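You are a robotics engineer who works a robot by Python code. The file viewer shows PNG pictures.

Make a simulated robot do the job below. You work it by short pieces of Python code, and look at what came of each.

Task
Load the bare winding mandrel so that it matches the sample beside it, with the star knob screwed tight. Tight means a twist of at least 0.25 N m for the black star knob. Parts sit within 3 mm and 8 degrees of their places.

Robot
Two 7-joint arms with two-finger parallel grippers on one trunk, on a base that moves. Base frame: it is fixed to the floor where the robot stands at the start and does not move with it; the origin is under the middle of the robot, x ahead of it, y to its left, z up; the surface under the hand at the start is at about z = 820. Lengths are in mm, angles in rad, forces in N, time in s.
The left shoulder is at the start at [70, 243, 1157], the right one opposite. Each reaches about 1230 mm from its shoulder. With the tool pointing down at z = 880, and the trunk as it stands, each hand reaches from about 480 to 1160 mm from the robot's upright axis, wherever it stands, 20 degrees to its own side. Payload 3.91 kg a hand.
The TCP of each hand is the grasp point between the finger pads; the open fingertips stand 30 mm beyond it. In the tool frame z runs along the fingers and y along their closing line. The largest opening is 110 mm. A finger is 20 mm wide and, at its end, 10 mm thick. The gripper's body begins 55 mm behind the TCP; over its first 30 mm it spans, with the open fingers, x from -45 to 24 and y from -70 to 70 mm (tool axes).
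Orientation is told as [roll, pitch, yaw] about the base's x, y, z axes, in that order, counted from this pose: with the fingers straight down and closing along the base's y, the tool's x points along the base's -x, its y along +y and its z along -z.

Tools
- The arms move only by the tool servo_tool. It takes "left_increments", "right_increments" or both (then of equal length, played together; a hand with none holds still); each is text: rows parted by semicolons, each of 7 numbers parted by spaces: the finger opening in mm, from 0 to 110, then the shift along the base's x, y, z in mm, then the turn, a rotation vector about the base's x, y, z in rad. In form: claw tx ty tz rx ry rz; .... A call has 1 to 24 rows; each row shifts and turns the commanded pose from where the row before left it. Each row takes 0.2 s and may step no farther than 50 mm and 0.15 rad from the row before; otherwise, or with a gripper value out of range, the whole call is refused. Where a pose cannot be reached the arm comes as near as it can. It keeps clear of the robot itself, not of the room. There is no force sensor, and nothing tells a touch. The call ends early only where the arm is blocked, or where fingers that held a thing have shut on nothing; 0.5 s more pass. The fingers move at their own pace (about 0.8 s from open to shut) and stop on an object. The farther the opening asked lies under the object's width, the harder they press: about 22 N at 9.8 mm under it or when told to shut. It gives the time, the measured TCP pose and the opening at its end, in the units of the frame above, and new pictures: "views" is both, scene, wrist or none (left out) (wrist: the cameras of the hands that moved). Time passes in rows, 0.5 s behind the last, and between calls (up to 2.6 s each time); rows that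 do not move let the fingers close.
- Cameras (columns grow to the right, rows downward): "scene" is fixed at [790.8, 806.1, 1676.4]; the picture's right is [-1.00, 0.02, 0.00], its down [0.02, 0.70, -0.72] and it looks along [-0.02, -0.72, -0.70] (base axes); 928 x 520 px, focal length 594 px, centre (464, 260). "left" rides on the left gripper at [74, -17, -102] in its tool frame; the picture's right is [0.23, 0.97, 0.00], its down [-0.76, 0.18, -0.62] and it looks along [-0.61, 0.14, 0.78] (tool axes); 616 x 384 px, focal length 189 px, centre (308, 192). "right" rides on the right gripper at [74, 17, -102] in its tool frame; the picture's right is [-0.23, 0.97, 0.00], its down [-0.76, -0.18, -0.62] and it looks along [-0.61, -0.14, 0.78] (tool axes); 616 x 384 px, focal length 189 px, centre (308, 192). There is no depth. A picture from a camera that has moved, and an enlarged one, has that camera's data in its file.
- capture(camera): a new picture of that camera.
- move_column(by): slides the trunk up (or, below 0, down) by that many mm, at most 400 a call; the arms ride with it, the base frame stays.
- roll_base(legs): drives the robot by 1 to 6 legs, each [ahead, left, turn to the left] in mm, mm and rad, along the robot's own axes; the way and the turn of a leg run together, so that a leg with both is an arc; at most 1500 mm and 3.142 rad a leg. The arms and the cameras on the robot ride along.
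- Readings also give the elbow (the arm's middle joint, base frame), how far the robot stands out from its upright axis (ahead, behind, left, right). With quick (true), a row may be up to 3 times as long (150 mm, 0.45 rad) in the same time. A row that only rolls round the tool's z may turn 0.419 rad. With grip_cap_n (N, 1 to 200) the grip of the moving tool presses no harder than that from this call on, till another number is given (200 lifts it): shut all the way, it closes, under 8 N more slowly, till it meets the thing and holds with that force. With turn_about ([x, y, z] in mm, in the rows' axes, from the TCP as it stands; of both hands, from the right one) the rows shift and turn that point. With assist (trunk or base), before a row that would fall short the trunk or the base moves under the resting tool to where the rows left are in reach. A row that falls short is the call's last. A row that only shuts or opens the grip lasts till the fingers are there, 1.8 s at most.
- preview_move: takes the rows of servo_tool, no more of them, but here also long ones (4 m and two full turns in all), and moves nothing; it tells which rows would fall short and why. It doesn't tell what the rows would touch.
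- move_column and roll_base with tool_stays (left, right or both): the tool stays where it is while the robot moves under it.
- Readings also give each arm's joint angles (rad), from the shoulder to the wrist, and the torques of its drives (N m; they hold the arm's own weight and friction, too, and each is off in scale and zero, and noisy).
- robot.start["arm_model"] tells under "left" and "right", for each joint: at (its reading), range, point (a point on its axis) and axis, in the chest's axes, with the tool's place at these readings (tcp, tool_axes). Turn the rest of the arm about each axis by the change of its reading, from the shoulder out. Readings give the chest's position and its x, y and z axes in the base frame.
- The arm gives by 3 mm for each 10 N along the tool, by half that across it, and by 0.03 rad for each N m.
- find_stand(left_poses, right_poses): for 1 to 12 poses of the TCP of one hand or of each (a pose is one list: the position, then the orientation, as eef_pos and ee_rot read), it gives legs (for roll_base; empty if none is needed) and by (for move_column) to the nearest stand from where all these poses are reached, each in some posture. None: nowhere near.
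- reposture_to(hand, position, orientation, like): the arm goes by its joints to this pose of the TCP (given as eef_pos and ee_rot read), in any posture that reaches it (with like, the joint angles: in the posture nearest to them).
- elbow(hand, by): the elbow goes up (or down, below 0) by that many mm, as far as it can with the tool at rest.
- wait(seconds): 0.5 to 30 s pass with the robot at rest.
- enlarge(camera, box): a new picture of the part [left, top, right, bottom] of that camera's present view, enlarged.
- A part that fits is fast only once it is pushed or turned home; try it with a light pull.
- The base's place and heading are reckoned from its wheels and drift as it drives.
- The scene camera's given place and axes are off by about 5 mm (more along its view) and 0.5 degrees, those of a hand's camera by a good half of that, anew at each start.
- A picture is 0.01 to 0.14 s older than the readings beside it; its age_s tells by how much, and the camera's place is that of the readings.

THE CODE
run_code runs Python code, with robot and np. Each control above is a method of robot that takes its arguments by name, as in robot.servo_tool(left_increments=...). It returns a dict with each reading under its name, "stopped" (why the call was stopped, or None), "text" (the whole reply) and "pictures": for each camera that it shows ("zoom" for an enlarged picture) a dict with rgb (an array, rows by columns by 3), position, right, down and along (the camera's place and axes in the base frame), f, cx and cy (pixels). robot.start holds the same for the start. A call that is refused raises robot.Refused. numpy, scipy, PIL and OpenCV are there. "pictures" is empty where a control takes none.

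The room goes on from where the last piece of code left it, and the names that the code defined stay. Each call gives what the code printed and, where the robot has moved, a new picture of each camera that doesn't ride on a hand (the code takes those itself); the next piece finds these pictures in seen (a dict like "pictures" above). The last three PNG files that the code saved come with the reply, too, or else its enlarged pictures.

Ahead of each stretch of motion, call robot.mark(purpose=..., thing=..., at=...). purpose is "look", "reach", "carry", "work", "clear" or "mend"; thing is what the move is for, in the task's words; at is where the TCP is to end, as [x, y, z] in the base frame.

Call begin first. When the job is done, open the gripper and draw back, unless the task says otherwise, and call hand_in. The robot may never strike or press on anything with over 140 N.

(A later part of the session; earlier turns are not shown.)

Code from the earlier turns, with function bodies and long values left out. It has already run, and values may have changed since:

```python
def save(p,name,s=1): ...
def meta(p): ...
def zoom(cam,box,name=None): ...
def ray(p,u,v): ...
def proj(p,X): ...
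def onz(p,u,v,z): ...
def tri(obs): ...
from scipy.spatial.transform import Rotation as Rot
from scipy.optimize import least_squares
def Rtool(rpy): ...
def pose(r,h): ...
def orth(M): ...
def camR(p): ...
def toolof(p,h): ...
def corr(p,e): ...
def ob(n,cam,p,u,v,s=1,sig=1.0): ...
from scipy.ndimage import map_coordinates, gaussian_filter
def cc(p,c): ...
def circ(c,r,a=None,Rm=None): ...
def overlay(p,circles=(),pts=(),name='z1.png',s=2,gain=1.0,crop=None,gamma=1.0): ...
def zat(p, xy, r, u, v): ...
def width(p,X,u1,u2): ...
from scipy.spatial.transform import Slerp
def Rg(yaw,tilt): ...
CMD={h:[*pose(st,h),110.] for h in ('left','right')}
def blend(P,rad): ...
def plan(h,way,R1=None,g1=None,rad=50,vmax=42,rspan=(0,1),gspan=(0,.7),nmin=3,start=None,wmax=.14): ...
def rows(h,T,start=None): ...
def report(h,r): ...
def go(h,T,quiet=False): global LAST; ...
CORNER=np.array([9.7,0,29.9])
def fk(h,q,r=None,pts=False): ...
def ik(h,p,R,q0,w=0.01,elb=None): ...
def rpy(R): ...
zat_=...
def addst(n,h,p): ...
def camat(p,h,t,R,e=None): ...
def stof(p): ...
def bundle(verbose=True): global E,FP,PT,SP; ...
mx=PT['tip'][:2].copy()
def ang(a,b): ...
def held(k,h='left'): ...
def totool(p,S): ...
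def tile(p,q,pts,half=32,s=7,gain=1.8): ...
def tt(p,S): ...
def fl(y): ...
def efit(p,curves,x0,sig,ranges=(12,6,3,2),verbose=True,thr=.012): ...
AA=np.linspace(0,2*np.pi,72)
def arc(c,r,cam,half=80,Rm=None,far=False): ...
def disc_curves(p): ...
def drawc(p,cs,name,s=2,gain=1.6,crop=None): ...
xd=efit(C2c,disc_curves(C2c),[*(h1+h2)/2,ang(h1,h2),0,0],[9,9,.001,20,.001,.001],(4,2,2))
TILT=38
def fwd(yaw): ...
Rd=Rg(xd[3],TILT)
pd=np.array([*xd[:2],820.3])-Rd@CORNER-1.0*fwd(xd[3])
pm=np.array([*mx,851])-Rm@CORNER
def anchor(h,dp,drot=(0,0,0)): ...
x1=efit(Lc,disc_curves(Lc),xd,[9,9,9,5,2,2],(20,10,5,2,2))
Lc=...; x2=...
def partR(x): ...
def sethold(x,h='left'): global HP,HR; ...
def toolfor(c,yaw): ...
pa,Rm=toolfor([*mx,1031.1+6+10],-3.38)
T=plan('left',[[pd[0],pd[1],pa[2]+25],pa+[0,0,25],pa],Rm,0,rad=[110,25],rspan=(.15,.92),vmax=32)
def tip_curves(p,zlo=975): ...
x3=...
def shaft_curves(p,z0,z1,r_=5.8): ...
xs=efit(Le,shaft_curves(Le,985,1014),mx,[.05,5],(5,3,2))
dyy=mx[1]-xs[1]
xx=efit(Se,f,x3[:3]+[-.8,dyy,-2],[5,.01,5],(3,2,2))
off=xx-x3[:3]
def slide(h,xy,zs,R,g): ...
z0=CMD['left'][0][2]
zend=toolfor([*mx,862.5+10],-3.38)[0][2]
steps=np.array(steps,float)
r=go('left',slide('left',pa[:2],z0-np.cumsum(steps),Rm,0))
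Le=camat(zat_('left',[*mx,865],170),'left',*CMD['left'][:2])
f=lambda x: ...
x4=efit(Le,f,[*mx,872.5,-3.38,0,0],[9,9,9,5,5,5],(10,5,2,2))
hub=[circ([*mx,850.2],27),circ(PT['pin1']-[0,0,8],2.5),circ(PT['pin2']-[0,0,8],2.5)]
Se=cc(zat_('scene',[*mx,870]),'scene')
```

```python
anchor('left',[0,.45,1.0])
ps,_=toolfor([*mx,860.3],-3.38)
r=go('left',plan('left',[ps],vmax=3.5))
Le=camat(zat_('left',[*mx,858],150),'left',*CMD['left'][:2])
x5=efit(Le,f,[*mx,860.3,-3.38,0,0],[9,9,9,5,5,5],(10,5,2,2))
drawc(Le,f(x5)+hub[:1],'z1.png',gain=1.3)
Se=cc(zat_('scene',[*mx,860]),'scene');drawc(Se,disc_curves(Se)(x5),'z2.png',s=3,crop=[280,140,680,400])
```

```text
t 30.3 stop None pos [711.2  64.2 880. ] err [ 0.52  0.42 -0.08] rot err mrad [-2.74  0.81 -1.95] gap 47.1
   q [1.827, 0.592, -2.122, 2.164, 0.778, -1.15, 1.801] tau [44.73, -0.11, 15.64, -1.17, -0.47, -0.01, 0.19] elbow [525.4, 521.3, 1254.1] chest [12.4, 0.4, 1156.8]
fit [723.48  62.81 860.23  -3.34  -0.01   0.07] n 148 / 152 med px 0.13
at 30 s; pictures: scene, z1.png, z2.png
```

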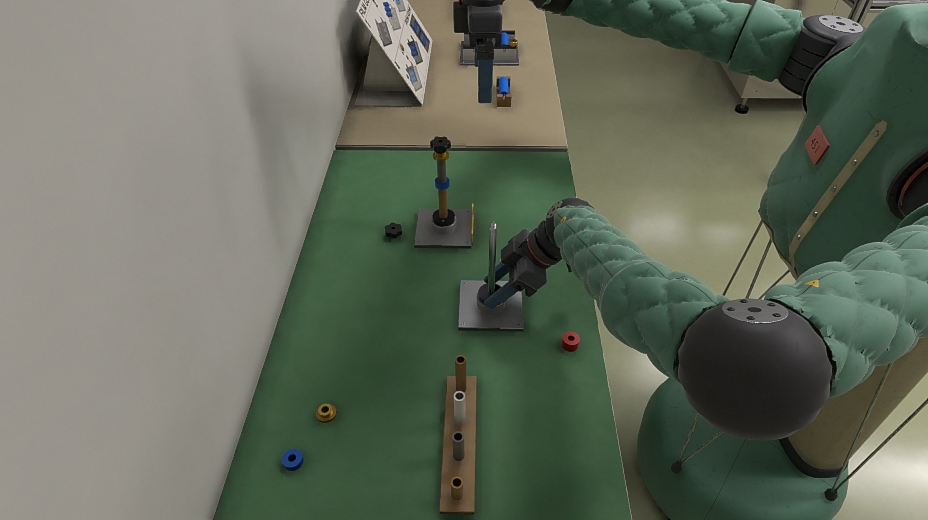

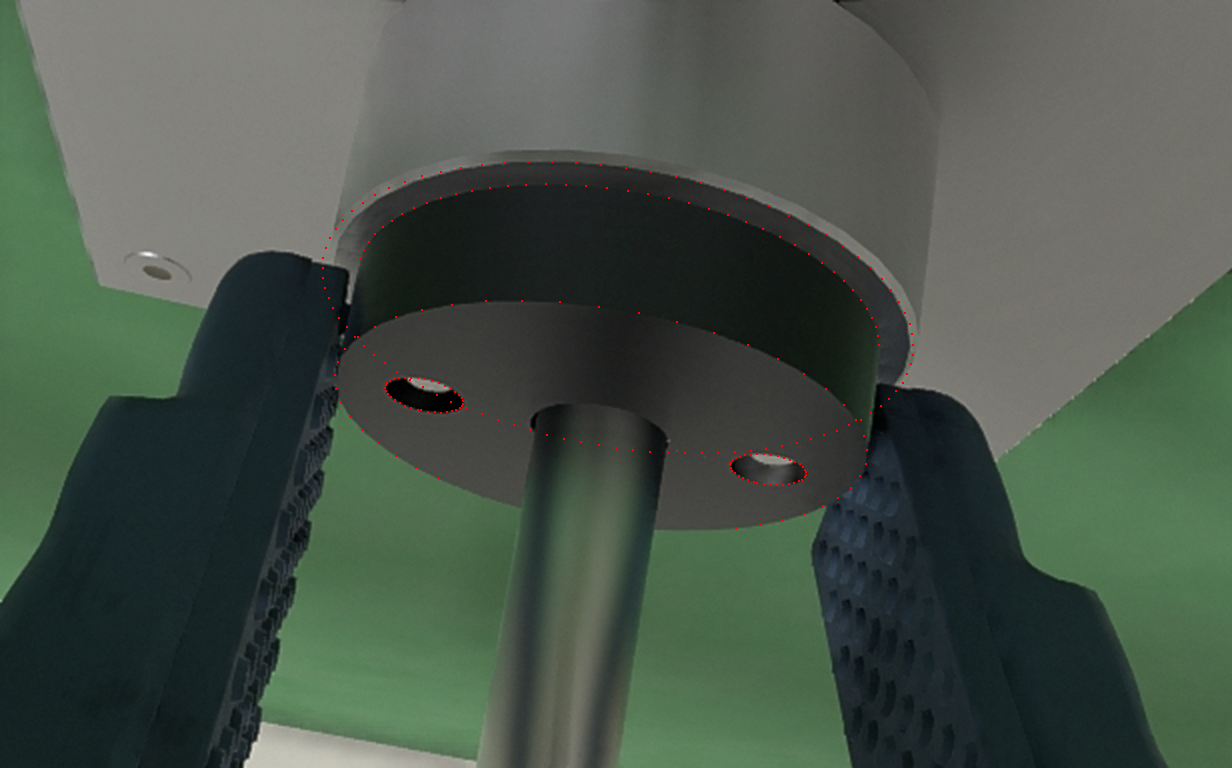

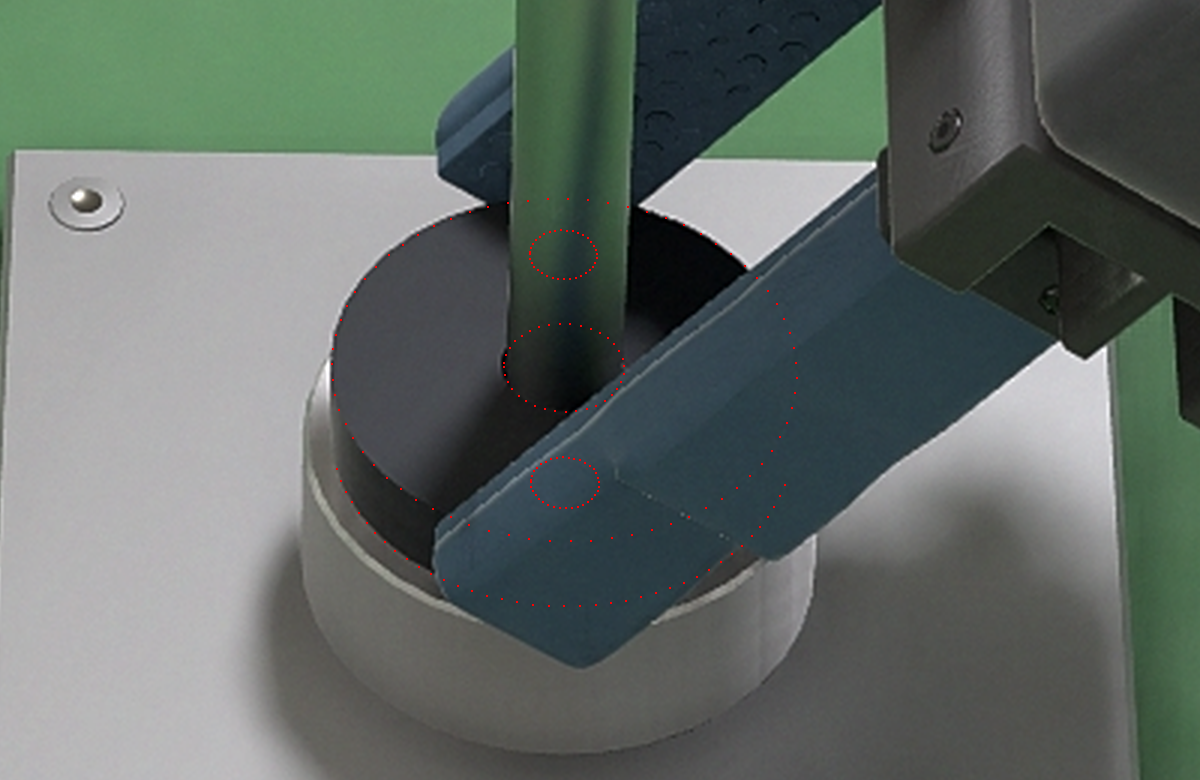

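```python
YAW=-3.4;RT=Rg(YAW,TILT);FW=fwd(YAW);UP=np.array([0,0,1.]);GP=np.array([0,0,14.])
pb=np.array([*PT['brown'][:2],882])-RT@GP
back=ps-55*FW+38*UP;pre=pb-30*FW+12*UP
T=plan('left',[back,pre-35*FW+10*UP,pre],RT,44,rad=[30,60],start=[ps,Rm,64],gspan=(.3,.8),vmax=36)
for q in T: print(q[0],q[2])
robot.mark(purpose='clear',thing='black drive disc',at=back.tolist())
r=go('left',[[ps,Rm,64]],True)
robot.mark(purpose='reach',thing='long brown tube',at=pb.tolist())
r=go('left',T)
def tube_curves(p,Lh,ro=9,top=True,z0=3,z1=None,bottom=True,ri=6.2):
    def f(x):
        c=np.array(x[:3]);Rm_=partR([0,0,0,0,x[4],x[5]]);d=Rm_.T@(p['position']-c);d[2]=0;D=np.linalg.norm(d);d/=D;n=np.array([-d[1],d[0],0])
        out=[c+(ro*(s*n*np.sqrt(1-(ro/D)**2)+d*ro/D)+np.outer(np.linspace(z0-Lh,(z1 or Lh-3)-Lh,40),[0,0,1]))@Rm_.T for s in(-1,1)]
        if top: out+=[circ(c,ro,AA,Rm_),circ(c,ri,AA[::2],Rm_)]
        if bottom: out.append(arc(c-Rm_@[0,0,Lh],ro,p['position'],70,Rm_))
        return out
    return f
Le=camat(zat_('left',PT['brown']-[0,0,40],220),'left',*CMD['left'][:2])
xb=efit(Le,tube_curves(Le,80),[*PT['brown'],0,0,0],[3,3,3,1,.5,.5],(6,4,2,2));print(xb[:3]-PT['brown'])
drawc(Le,tube_curves(Le,80)(xb),'z1.png',gain=1.3)
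```

```text
[703.27  64.22 885.21] 64.0
[683.01  65.43 899.23] 64.0
[662.21  80.64 916.22] 64.0
[669.91 114.78 917.3 ] 61.11530924177557
[679.93 148.61 916.75] 56.000000000000014
[689.95 182.44 916.2 ] 50.884690758224444
[700.55 216.08 915.47] 45.76938151644889
[715.86 245.82 913.15] 44.0
[737.41 252.44 907.51] 44.0
[746.08 251.93 905.03] 44.0
t 34.0 stop None pos [748.7 252.3 903.8] err [ 2.62  0.37 -1.23] rot err mrad [-1.99  6.36 -3.5 ] gap 45.4
   q [1.895, 0.951, -2.171, 2.152, 0.826, -0.981, 1.438] tau [37.98, -5.55, 16.79, -1.04, -0.46, 0.14, 0.2] elbow [397.9, 664.5, 1245.5] chest [11.2, 1.8, 1156.5]
fit [784.98 249.42 911.74   0.    -0.05   1.08] n 227 / 228 med px 0.36
[ 0.35 -0.22  1.48]
at 34 s; pictures: scene, z1.png
```

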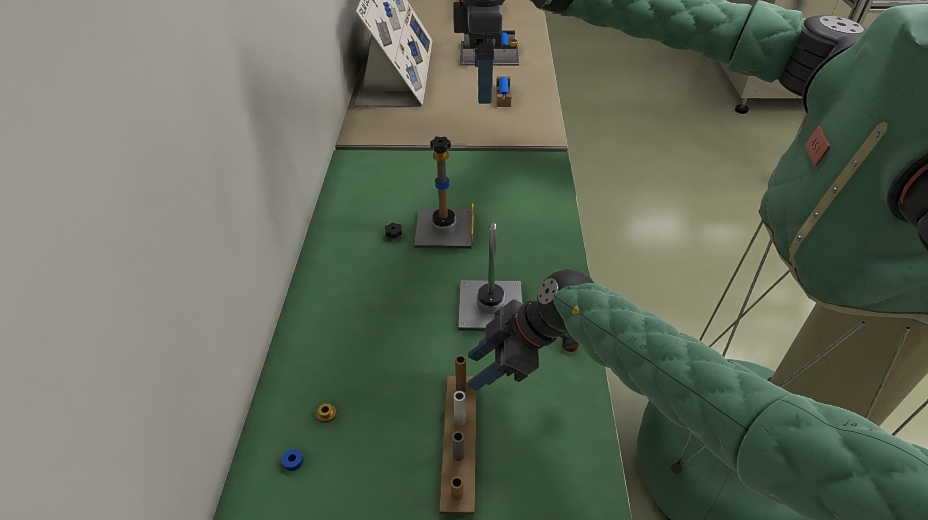

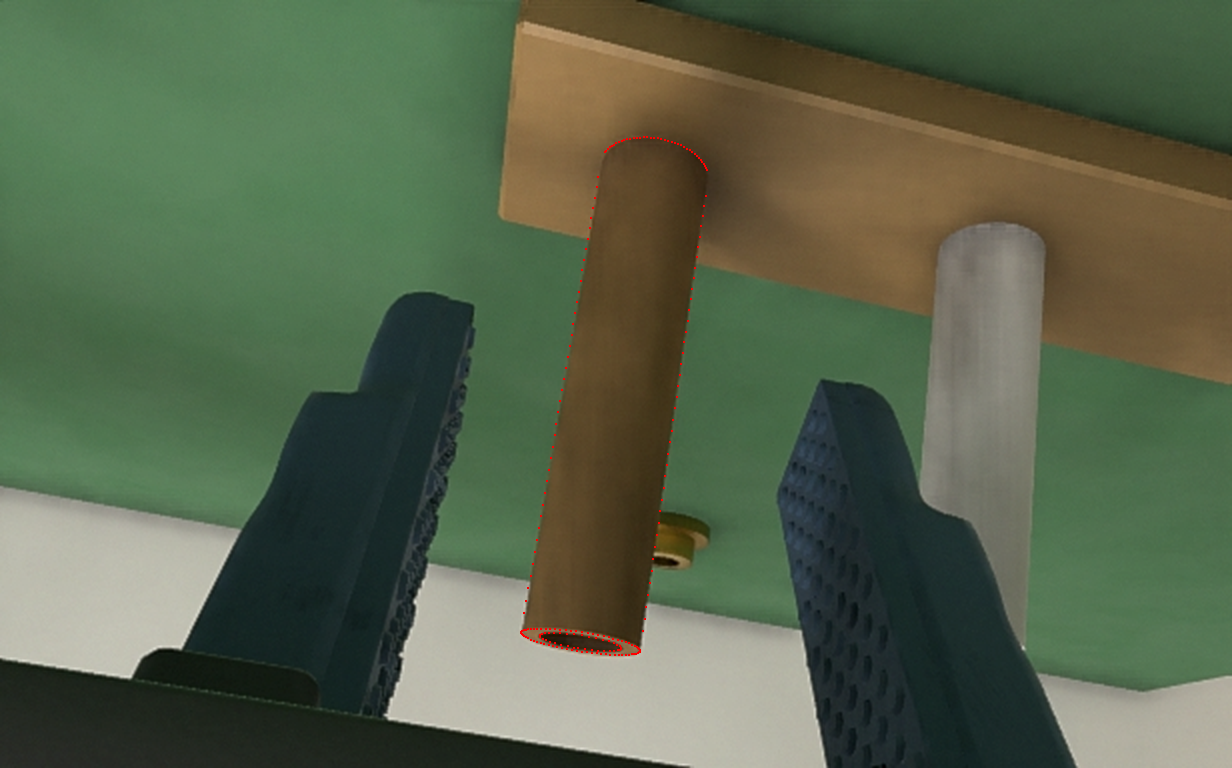

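```python
anchor('left',[.3,.2,-.7])
r=go('left',plan('left',[pb],RT,34,vmax=12,gspan=(0,1))+[[pb,RT,0]])
Le=camat(zat_('left',PT['brown']-[0,0,42],290),'left',*CMD['left'][:2])
f=tube_curves(Le,80,top=False,z1=70)
xb=efit(Le,f,[*PT['brown'],0,0,0],[3,3,3,1,.5,.5],(6,4,2,2));print(xb[:3]-PT['brown'])
drawc(Le,f(xb),'z1.png',gain=1.3)
Se=cc(zat_('scene',PT['brown']-[0,0,30]),'scene');drawc(Se,tube_curves(Se,80)([*PT['brown'],0,0,0]),'z2.png',s=2.5,crop=[250,100,700,420])
```

```text
t 36.2 stop None pos [776.2 250.4 892.6] err [ 0.18  0.25 -0.43] rot err mrad [-6.39 -1.41 -1.59] gap 16.5
   q [1.864, 0.922, -2.154, 2.086, 0.829, -0.949, 1.422] tau [39.98, -4.55, 16.91, -1.5, -0.33, 0.28, 0.19] elbow [411.7, 655.5, 1241.3] chest [11.3, 1.8, 1156.5]
fit [789.55 250.37 905.84   0.    -0.29   0.04] n 118 / 120 med px 0.25
[ 4.92  0.73 -4.42]
at 36 s; pictures: scene, z1.png, z2.png
```

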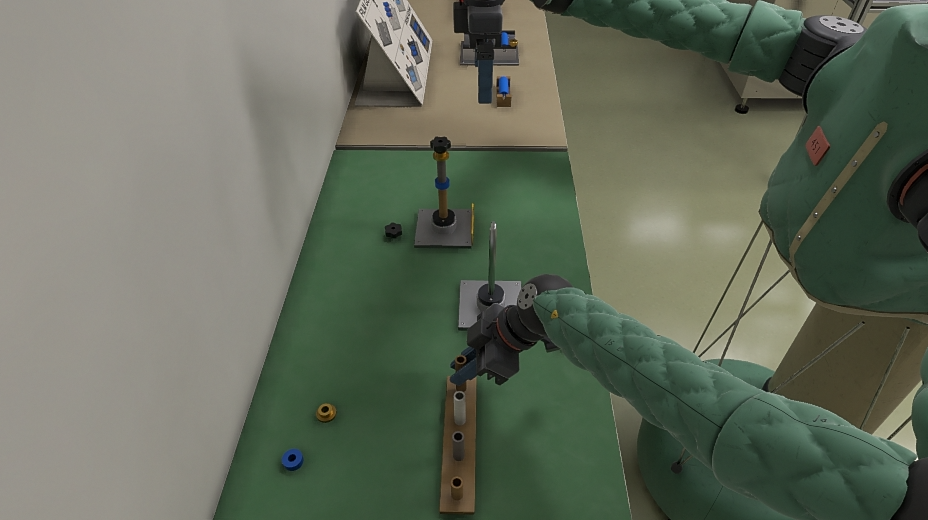

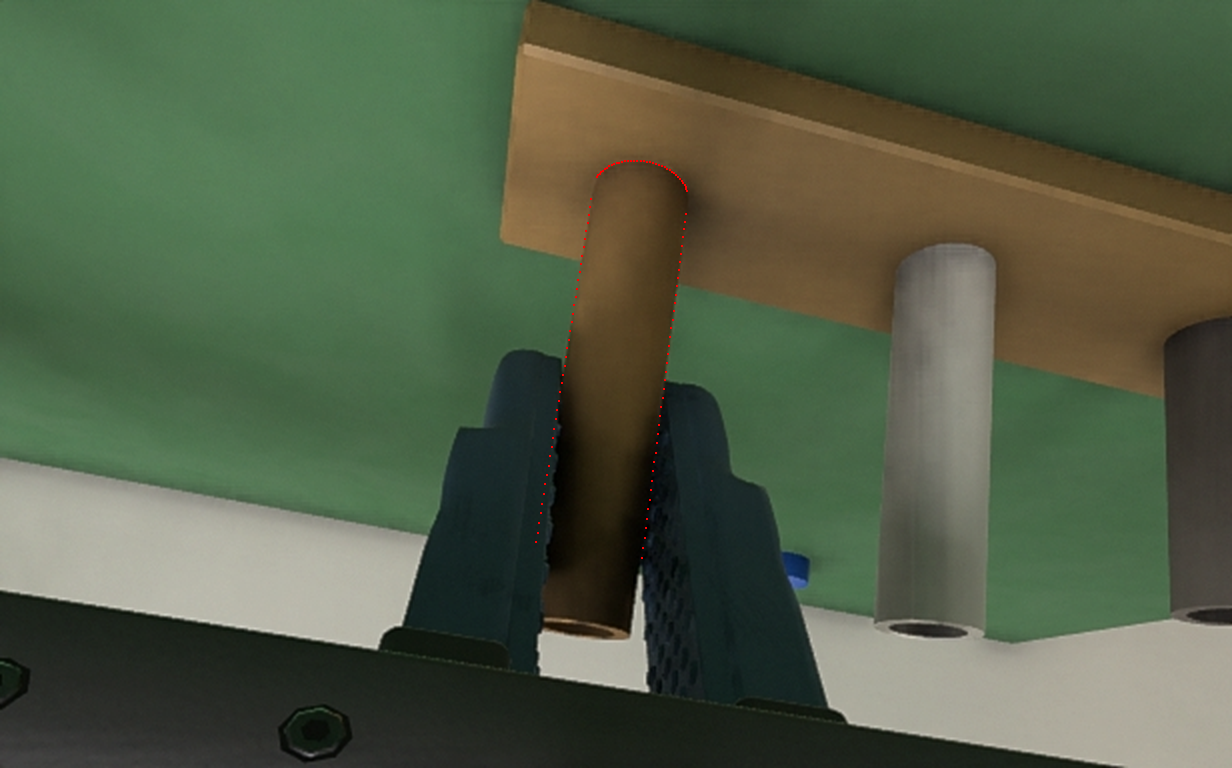

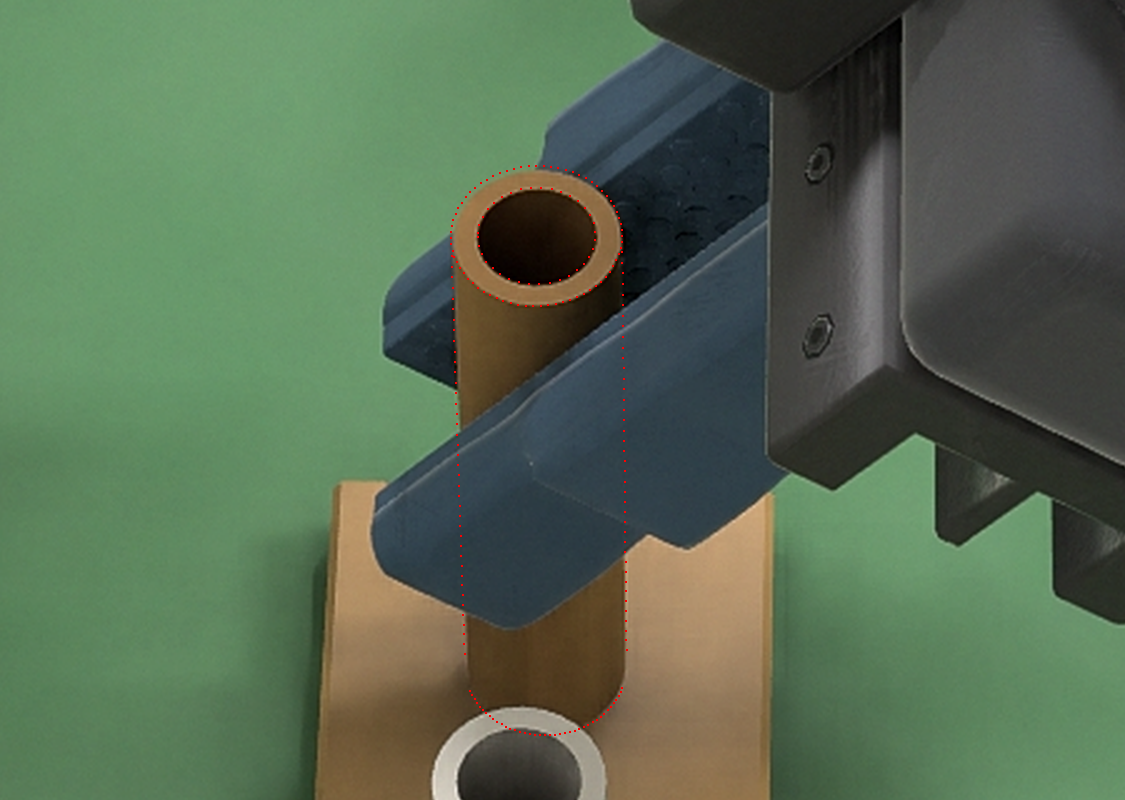

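```python
sethold(np.array([*PT['brown'],YAW,0,0]))
pa,Ra=toolfor([*mx,1031.1+7+80],YAW)
robot.mark(purpose='carry',thing='long brown tube',at=toolfor([*mx,940.3],YAW)[0].tolist())
T=slide('left',pb[:2],pb[2]+np.array([3,11,24,42]),RT,0)
def plan2(h,way,v0,R1=None,g1=None,rad=50,vmax=34,start=None,rspan=(0,1)):
    # like plan, but it takes over a speed of v0 mm a row
    p0,Ra,g0=start or CMD[h];R1=Ra if R1 is None else R1;g1=g0 if g1 is None else g1
    Q=blend([p0]+list(way),rad);s=np.r_[0,np.cumsum(np.linalg.norm(np.diff(Q,axis=0),axis=1))];sl=Slerp([0,1],Rot.from_matrix([Ra,R1]))
    for n in range(3,80):
        k=np.arange(n);v=np.minimum(np.minimum(v0+7*(k+1),vmax),4+8*(n-1-k))
        if v.sum()>=s[-1]: break
    u=np.cumsum(v)/v.sum()
    return [[np.array([np.interp(a*s[-1],s,Q[:,j]) for j in range(3)]),sl(np.clip((a-rspan[0])/(rspan[1]-rspan[0]),0,1)).as_matrix(),g0+(g1-g0)*a] for a in u]
T+=plan2('left',[[pb[0],pb[1],pa[2]+22],pa+22*UP,pa],18,Ra,rad=[120,22],start=T[-1]);print(len(T))
r=go('left',T)
def joint_fit(items,x0,sig,ranges=(8,4,2,2)):
    # fit one part to several pictures
    x=np.array(x0,float);x0=x.copy();imgs=[gaussian_filter(np.asarray(p['rgb'],float)+12,(.7,.7,0)) for p,_ in items]
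    for rg in ranges:
        D=[]
        for (p,cv),img in zip(items,imgs):
            U=[];N=[]
            for c in cv(x):
                u=proj(p,c);t=np.gradient(u,axis=0);t/=np.linalg.norm(t,axis=1)[:,None];U.append(u);N.append(np.c_[-t[:,1],t[:,0]])
            U=np.vstack(U);N=np.vstack(N);s=np.arange(-rg-1,rg+1.01,.125);Q=U[:,None]+s[None,:,None]*N[:,None]
            V=np.stack([map_coordinates(img[...,k],[Q[...,1]-.5,Q[...,0]-.5],order=1,mode='nearest') for k in range(3)],-1)
            G=np.linalg.norm(V[:,8:]-V[:,:-8],axis=-1)/V.mean((1,2))[:,None];sm=s[4:-4]
            k=np.argmax(G*np.exp(-.5*(sm/rg)**2),1);g=G[np.arange(len(k)),k];H,W=img.shape[:2]
            D.append((U+sm[k][:,None]*N,N,(g>.05)&(U[:,0]>2)&(U[:,0]<W-2)&(U[:,1]>2)&(U[:,1]<H-2)))
        fr=lambda y:[(((proj(p,np.vstack(cv(y)))-Tg)*N).sum(1))[ok] for (p,cv),(Tg,N,ok) in zip(items,D)]
        x=least_squares(lambda y:np.concatenate(fr(y)+[(y-x0)/sig]),x,loss='cauchy',f_scale=max(.5,rg/4)).x
    print('fit',x,[(len(a),round(float(np.median(abs(a))),2)) for a in fr(x)]);return x
def tube_over(Lh,zb,zvis):
    Le=camat(zat_('left',[*mx,zb+5],230),'left',*CMD['left'][:2])
    f=lambda x:tube_curves(Le,60,5.8,False,15,58,False)([x[0],x[1],1015,0,x[2],0])
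    xs=efit(Le,f,[*mx,0],[.05,5,.3],(6,3,2))
    dy=mx[1]-xs[1];Le['position']=Le['position']+[0,dy,0]
    Se=cc(zat_('scene',[*mx,zb+Lh/2-10]),'scene')
    f1=tube_curves(Le,Lh,8.75,top=False,z1=zvis);f2=tube_curves(Se,Lh,8.75,z0=1,z1=zvis-12)
    x=joint_fit([(Le,f1),(Se,f2)],[*mx,zb+Lh-1,YAW,0,0],[5,5,5,.01,2,2])
    drawc(Le,f1(x)+f([*mx,xs[2]]),'z1.png',gain=1.3);drawc(Se,f2(x)+shaft_curves(Se,990,1015)(mx),'z2.png',s=2,crop=[230,60,700,460])
    print('bottom off',x[:3]-partR(x)@[0,0,Lh]-[*mx,zb],'top off',x[:3]-[*mx,zb+Lh]);return x
if not r['stopped']: xb=tube_over(80,1038.1,32)
```

```text
18
t 40.2 stop None pos [ 714.4   64.9 1102.7] err [-0.52  1.6   1.83] rot err mrad [-3.86  1.45 -0.73] gap 16.5
   q [2.129, 0.642, -1.984, 2.169, 1.208, -1.196, 1.566] tau [41.15, -3.3, 16.05, -6.43, -0.55, 0.18, 0.14] elbow [461.6, 540.0, 1386.0] chest [11.8, 0.9, 1156.9]
fit [723.52  62.4    0.39] n 68 / 80 med px 0.30
fit [ 723.66   63.1  1118.26   -3.4     0.08   -0.02] [(120, 0.33), (228, 0.2)]
bottom off [0.16 0.42 0.16] top off [0.14 0.31 0.16]
at 40 s; pictures: scene, z1.png, z2.png
```

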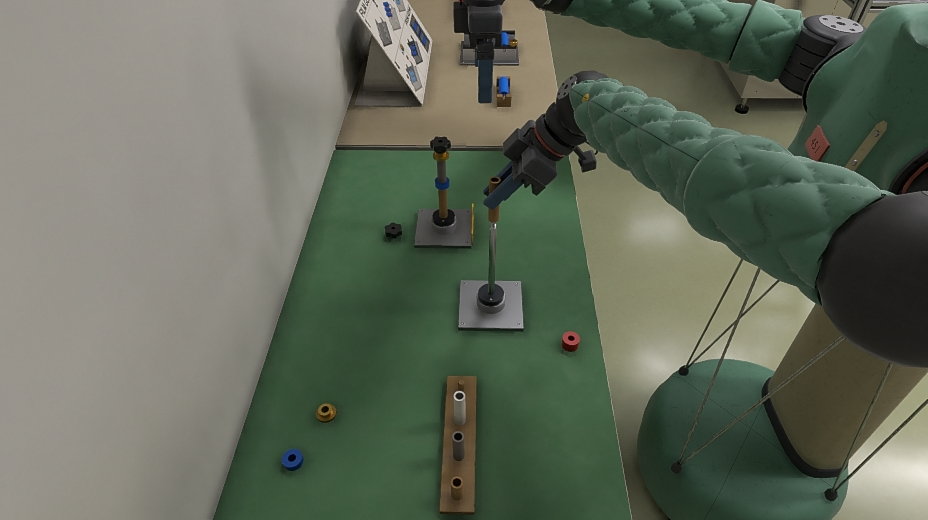

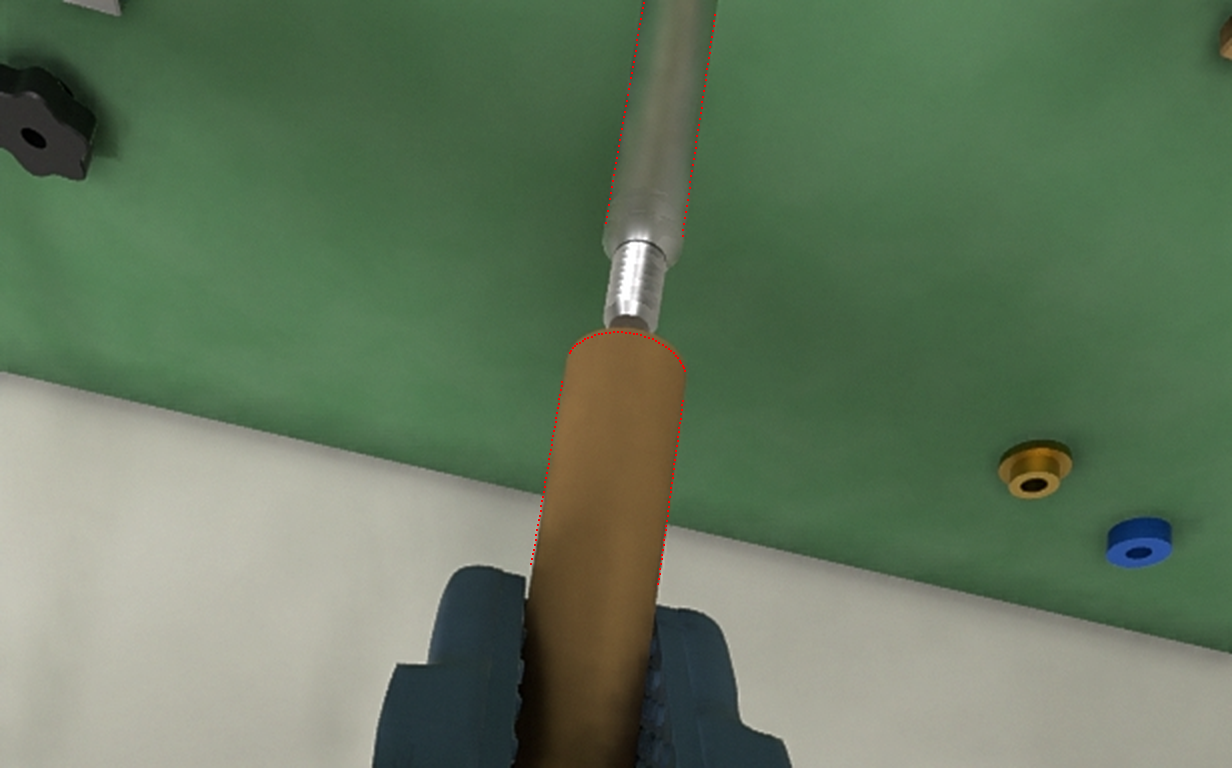

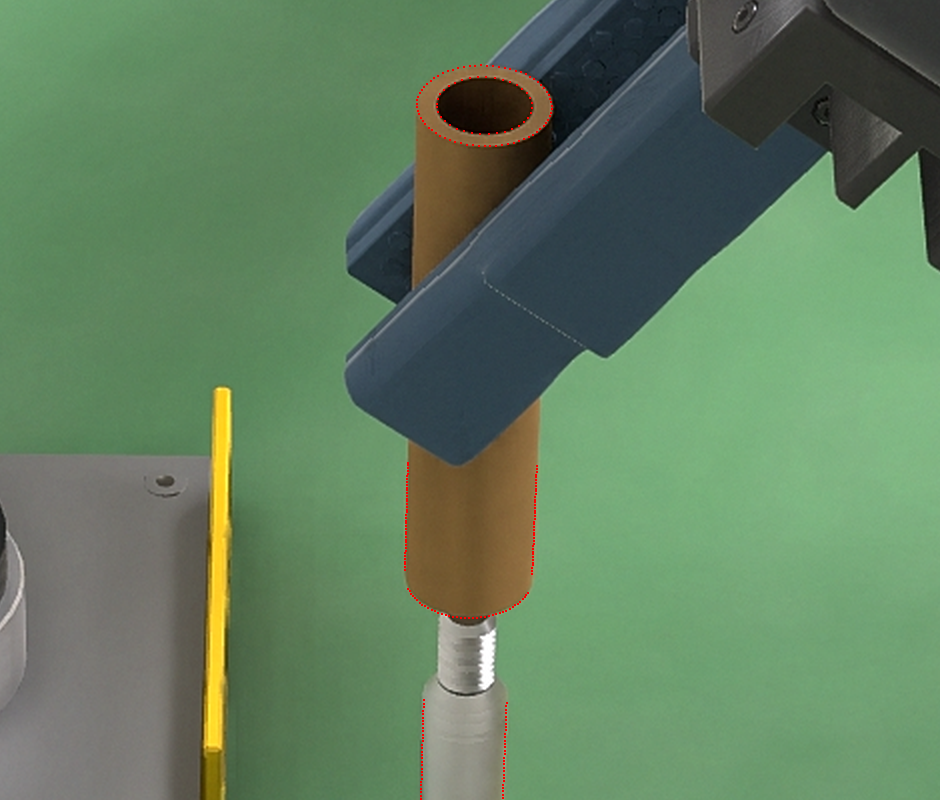

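```python
anchor('left',[.1,.45,.3])
def down_steps(D,slow=(2,4,4,4,4,4,5),vmax=16):
    rest=D-sum(slow)
    for n in range(1,40):
        k=np.arange(n);v=np.minimum(np.minimum(slow[-1]+3*(k+1),vmax),2.5+4*(n-1-k))
        if v.sum()>=rest: break
    return np.r_[slow,v*rest/v.sum()]
ps,_=toolfor([*mx,940.4],YAW);z0=CMD['left'][0][2];stp=down_steps(z0-ps[2]);print(len(stp))
r=go('left',slide('left',ps[:2],z0-np.cumsum(stp),Ra,0))
Se=cc(zat_('scene',[*mx,895]),'scene');f2=tube_curves(Se,80,8.75,z0=1,z1=20)
drawc(Se,f2([*mx,940.4,0,0,0])+[circ([*mx,860.3],24)],'z2.png',s=2,crop=[230,60,700,460])
Le=camat(zat_('left',[*mx,890],280),'left',*CMD['left'][:2]);drawc(Le,tube_curves(Le,80,8.75)([*mx,940.4,0,0,0])+[circ([*mx,860.3],24)],'z1.png',gain=1.3)
```

```text
20
t 44.7 stop None pos [716.1  63.6 923.8] err [1.18 0.3  0.63] rot err mrad [-3.02  2.4   1.88] gap 16.6
   q [1.902, 0.592, -2.114, 2.171, 0.867, -1.148, 1.761] tau [43.85, -2.23, 16.27, -2.55, -0.61, 0.33, 0.16] elbow [517.4, 520.5, 1290.9] chest [13.2, 1.1, 1158.9]
at 45 s; pictures: scene, z2.png, z1.png
```

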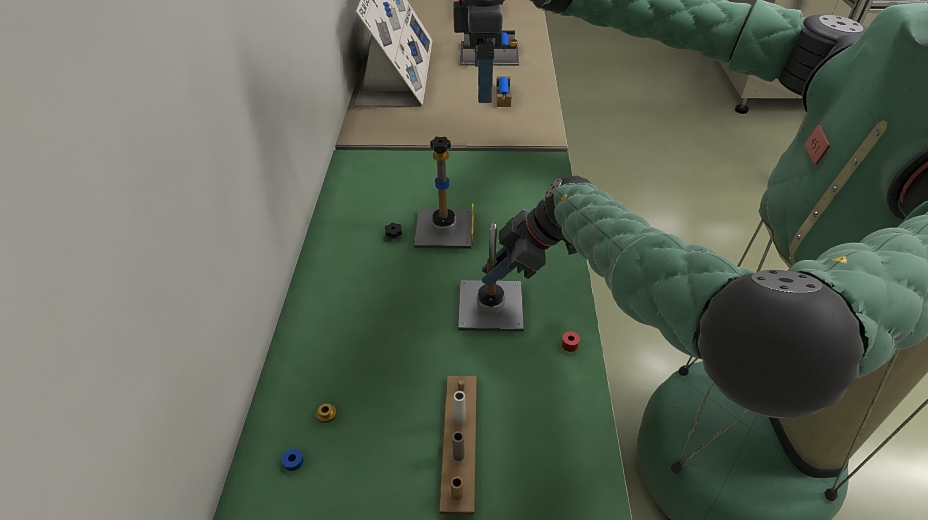

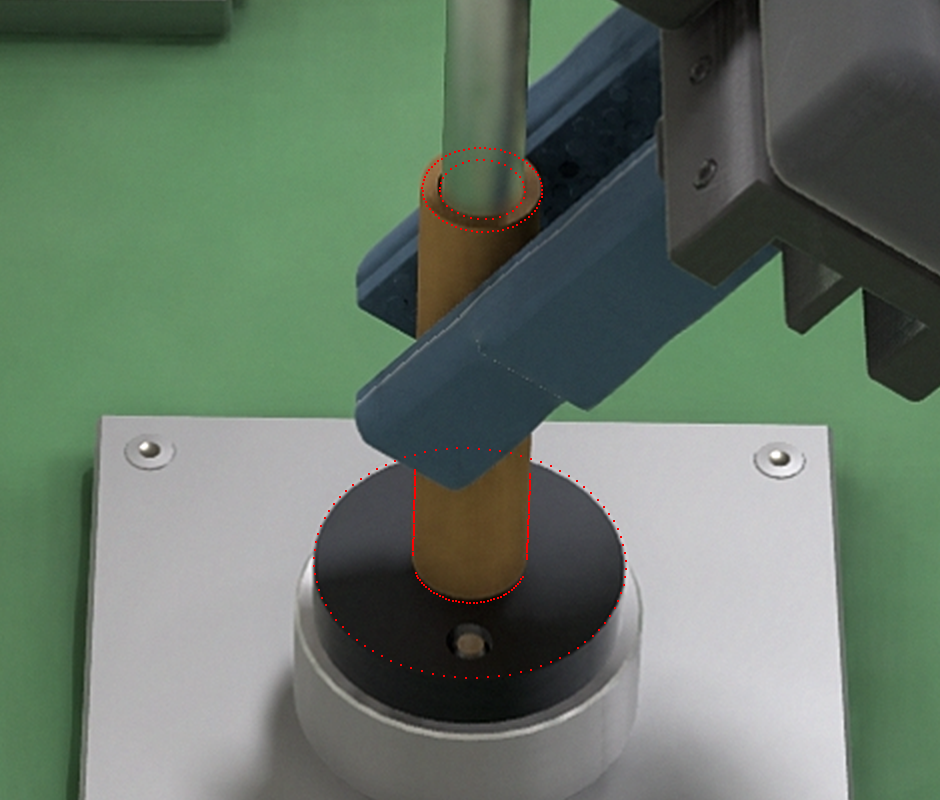

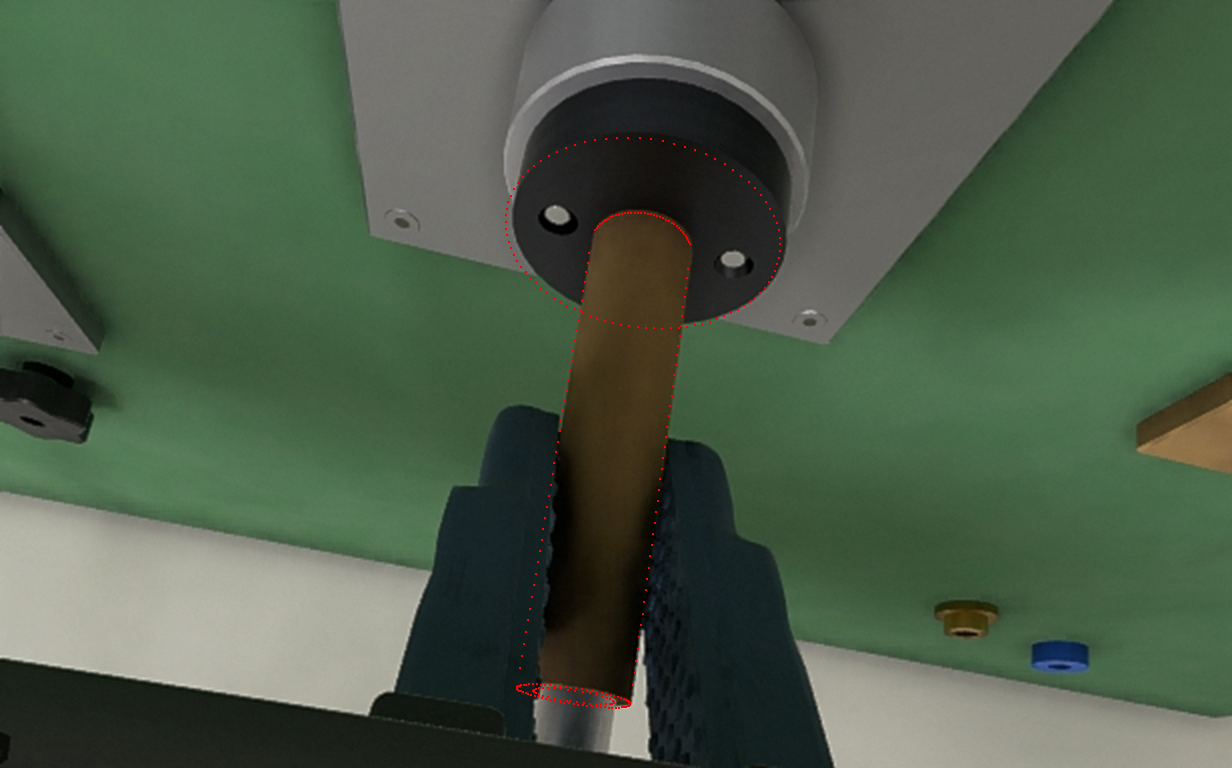

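```python
pr=np.array([*PT['blue'][:2],820.6])-RT@CORNER-1.2*FW
back=ps-58*FW+42*UP;pre=pr+24*UP
T=plan('left',[back,[675,200,995],[pr[0]-5,pr[1],975],pre],RT,52,rad=[30,70,90],start=[ps,Ra,40],gspan=(.2,.6),vmax=42)
print(len(T))
def handpts(p,R,g):
    P=[[x,s*(g/2+y),z] for x in(-10,0,10) for y in(0,10) for s in(-1,1) for z in np.linspace(-55,30,12)]
    P+=[[x,y,z] for x in(-24,24) for y in np.linspace(-60,60,13) for z in(-55,-80,-110)]+[[-45,y,z] for y in(-18,0,18) for z in(-60,-100)]
    P+=[[x,y,z] for x in(70,105) for y in(-35,0,35) for z in(-95,-135)]+[[50*np.cos(a),50*np.sin(a),z] for a in np.linspace(0,6.28,13) for z in(-135,-190,-230)]
    return p+np.array(P)@R.T
def clear(T,cyl):
    out=[]
    for c,r_,zt in cyl:
        m=[]
        for q in T:
            P=handpts(*q);m.append(np.hypot(np.maximum(np.linalg.norm(P[:,:2]-c[:2],axis=1)-r_,0),np.maximum(P[:,2]-zt,0)).min())
        out.append(np.round(m).astype(int).tolist())
    return out
CYL=[(mx,6,1032),(PT['white'],9,901),(PT['grey'],9,888)]
cl=clear(T,CYL);print(*cl,sep='\n')
pv=robot.preview_move(left_increments=rows('left',T));print(pv['text'])
if 'short' not in pv['text'] and min(map(min,cl))>5:
    robot.mark(purpose='clear',thing='long brown tube',at=back.tolist())
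    r=go('left',[[ps,Ra,40]],True)
    robot.mark(purpose='reach',thing='blue ring',at=pr.tolist())
    r=go('left',T)
    def ring_curves(p,ro=15,H=12):
        def f(x):
            c=np.array(x[:3]);Rm_=partR(x);return [circ(c,ro,AA,Rm_),circ(c,6.2,AA[::2],Rm_),arc(c-Rm_@[0,0,H],ro,p['position'],75,Rm_)]
        return f
    Le=camat(zat_('left',PT['blue'],110),'left',*CMD['left'][:2])
    xr=efit(Le,ring_curves(Le),[*PT['blue'],0,0,0],[3,3,3,.01,.5,.5],(16,8,4,2,2));print(xr[:3]-PT['blue'])
    drawc(Le,ring_curves(Le)(xr),'z1.png',gain=1.3)
```

```text
20
[9, 14, 22, 32, 39, 66, 85, 99, 117, 136, 158, 185, 216, 245, 273, 297, 304, 301, 300, 300]
[213, 217, 224, 217, 186, 153, 120, 88, 65, 61, 78, 102, 91, 89, 96, 104, 95, 81, 76, 75]
[271, 277, 283, 274, 242, 207, 171, 138, 113, 99, 101, 117, 104, 102, 107, 108, 99, 82, 74, 72]
every row is in reach
t 51.0 stop None pos [1034.4  365.2  875.7] err [ 1.72 -0.53  1.57] rot err mrad [-3.8   2.45 -2.73] gap 52.0
   q [1.766, 0.731, -2.145, 1.365, 1.311, -0.623, 0.813] tau [53.24, -1.9, 17.18, -5.33, -0.1, 0.51, 0.14] elbow [488.8, 581.3, 1218.7] chest [13.9, 0.9, 1156.8]
fit [1043.58  365.09  830.8    -0.      0.2    -0.1 ] n 148 / 148 med px 0.24
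[-1.05  0.08 -1.27]
at 51 s; pictures: scene, z1.png
```

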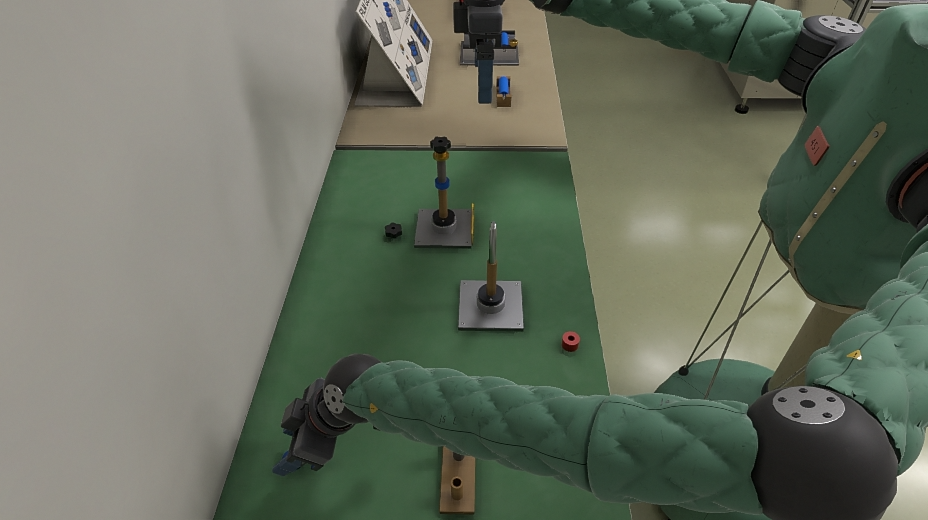

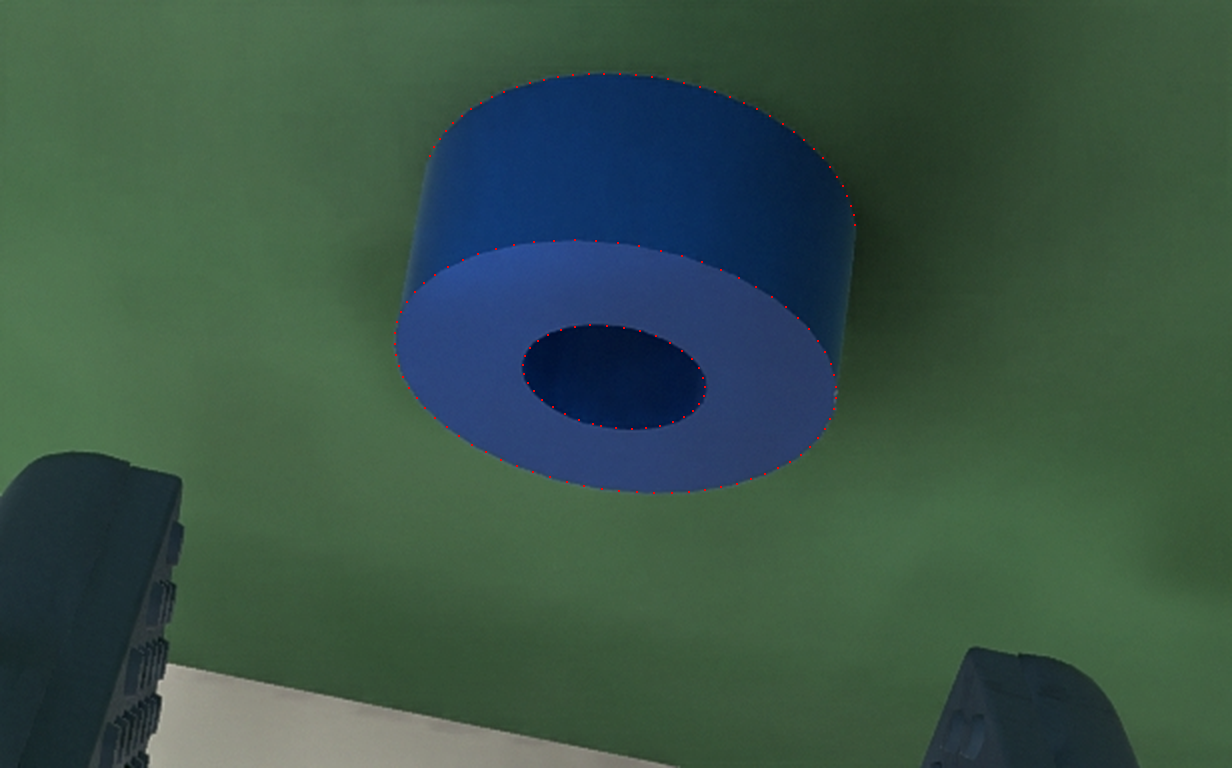

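```python
anchor('left',[.8,-.1,1.2])
r=go('left',plan('left',[pr],RT,42,vmax=9,gspan=(0,1))+[[pr,RT,0]])
Le=camat(zat_('left',PT['blue'],110),'left',*CMD['left'][:2])
xr=efit(Le,ring_curves(Le),[*PT['blue'],YAW,0,0],[3,3,3,.01,1,1],(16,8,4,2,2));print(xr[:3]-PT['blue'])
drawc(Le,ring_curves(Le)(xr),'z1.png',gain=1.3)
```

```text
t 52.7 stop None pos [1031.9  364.8  849.3] err [-0.78 -0.93 -0.83] rot err mrad [-2.74  7.4  -0.11] gap 29.0
   q [1.744, 0.721, -2.162, 1.354, 1.285, -0.597, 0.845] tau [51.91, -2.27, 16.13, -4.82, -0.13, 0.41, 0.24] elbow [493.9, 575.9, 1211.0] chest [13.8, 0.6, 1157.2]
fit [1044.65  364.99  832.78   -3.4    -0.39   -0.15] n 148 / 148 med px 0.23
[ 0.02 -0.03  0.72]
at 53 s; pictures: scene, z1.png
```

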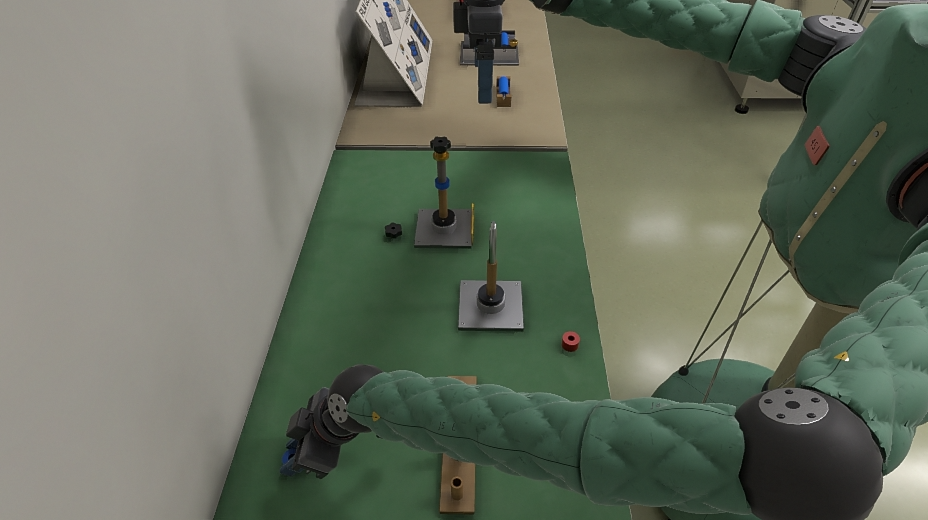

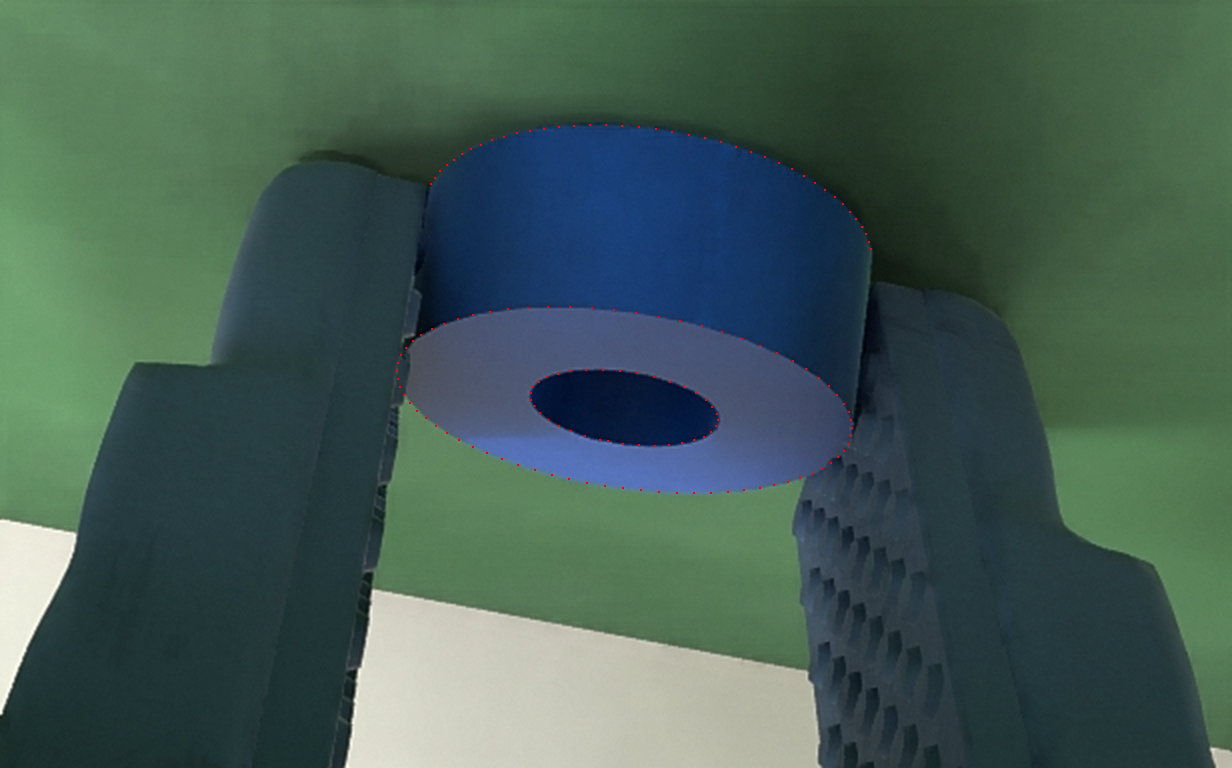

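```python
sethold(xr)
pa,Ra=toolfor([*mx,1031.1+7+12],YAW)
robot.mark(purpose='carry',thing='blue ring',at=toolfor([*mx,952.3],YAW)[0].tolist())
T=plan2('left',[pr+130*UP,pa+[60,55,24],pa+22*UP,pa],-3,Ra,rad=[90,40,22],vmax=34);print(len(T))
cl=clear(T,CYL);print(*cl,sep='\n')
assert min(map(min,cl))>8
r=go('left',T)
def ring_over(curves,ztop,scene_curves):
    Le=camat(zat_('left',[*mx,1022],170),'left',*CMD['left'][:2])
    x=efit(Le,curves(Le),[*mx,ztop,YAW,0,0],[9,9,9,.01,5,5],(10,5,2,2))
    xs=efit(Le,shaft_curves(Le,990,1014),mx,[.05,5],(6,3,2));dy=mx[1]-xs[1]
    Se=cc(zat_('scene',[*mx,1040]),'scene')
    xx=efit(Se,scene_curves,x[:3]+[0,dy,-1],[5,.01,5],(6,3,2,2))
    drawc(Le,curves(Le)(x)+shaft_curves(Le,990,1014)(xs),'z1.png',gain=1.3);drawc(Se,scene_curves(xx)+shaft_curves(Se,990,1005)(mx),'z2.png',s=3,crop=[280,140,680,400])
    print('hand off',xx-x[:3]);return x,xx-x[:3]
if not r['stopped']:
    x3,off=ring_over(ring_curves,1050.1,lambda x:[circ(x,15,np.radians(np.linspace(-110,35,60))),circ(x,6.2,np.radians(np.linspace(-110,30,40)))])
```

```text
22
[300, 300, 300, 303, 303, 288, 265, 237, 210, 185, 160, 135, 114, 100, 85, 80, 70, 43, 29, 21, 10, 6]
[74, 74, 77, 88, 105, 111, 115, 120, 124, 132, 143, 159, 170, 180, 196, 215, 235, 255, 272, 280, 275, 273]
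[67, 69, 76, 90, 107, 119, 127, 132, 139, 152, 171, 193, 214, 229, 247, 268, 289, 311, 329, 338, 333, 331]
Traceback (most recent call last):
  File "code32", line 7, in <module>
    assert min(map(min,cl))>8
           ^^^^^^^^^^^^^^^^^^
AssertionError
at 53 s; pictures: none, as the robot has not moved
```

```python
r=go('left',T)
def ring_over(curves,ztop,scene_curves):
    Le=camat(zat_('left',[*mx,1022],170),'left',*CMD['left'][:2])
    x=efit(Le,curves(Le),[*mx,ztop,YAW,0,0],[9,9,9,.01,5,5],(10,5,2,2))
    xs=efit(Le,shaft_curves(Le,990,1014),mx,[.05,5],(6,3,2));dy=mx[1]-xs[1]
    Se=cc(zat_('scene',[*mx,1040]),'scene')
    xx=efit(Se,scene_curves,x[:3]+[0,dy,-1],[5,.01,5],(6,3,2,2))
    drawc(Le,curves(Le)(x)+shaft_curves(Le,990,1014)(xs),'z1.png',gain=1.3);drawc(Se,scene_curves(xx)+shaft_curves(Se,990,1005)(mx),'z2.png',s=3,crop=[280,140,680,400])
    print('hand off',xx-x[:3]);return x,xx-x[:3]
if not r['stopped']:
    x3,off=ring_over(ring_curves,1050.1,lambda x:[circ(x,15,np.radians(np.linspace(-110,35,60))),circ(x,6.2,np.radians(np.linspace(-110,30,40)))])
```

```text
t 58.1 stop None pos [ 713.4   63.6 1064.8] err [ 1.8   0.19 -2.68] rot err mrad [-1.03  0.34  1.64] gap 29.0
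   q [2.121, 0.62, -2.049, 2.185, 1.15, -1.161, 1.621] tau [41.61, -3.18, 15.5, -6.12, -0.45, 0.15, 0.15] elbow [474.4, 527.7, 1383.6] chest [12.3, 1.4, 1156.9]
fit [ 723.67   62.81 1050.03   -3.4    -0.01   -0.03] n 148 / 148 med px 0.20
fit [723.51  62.4 ] n 80 / 80 med px 0.65
fit [ 724.94   63.2  1047.49] n 98 / 100 med px 0.26
hand off [ 1.27  0.39 -2.54]
at 58 s; pictures: scene, z1.png, z2.png
```

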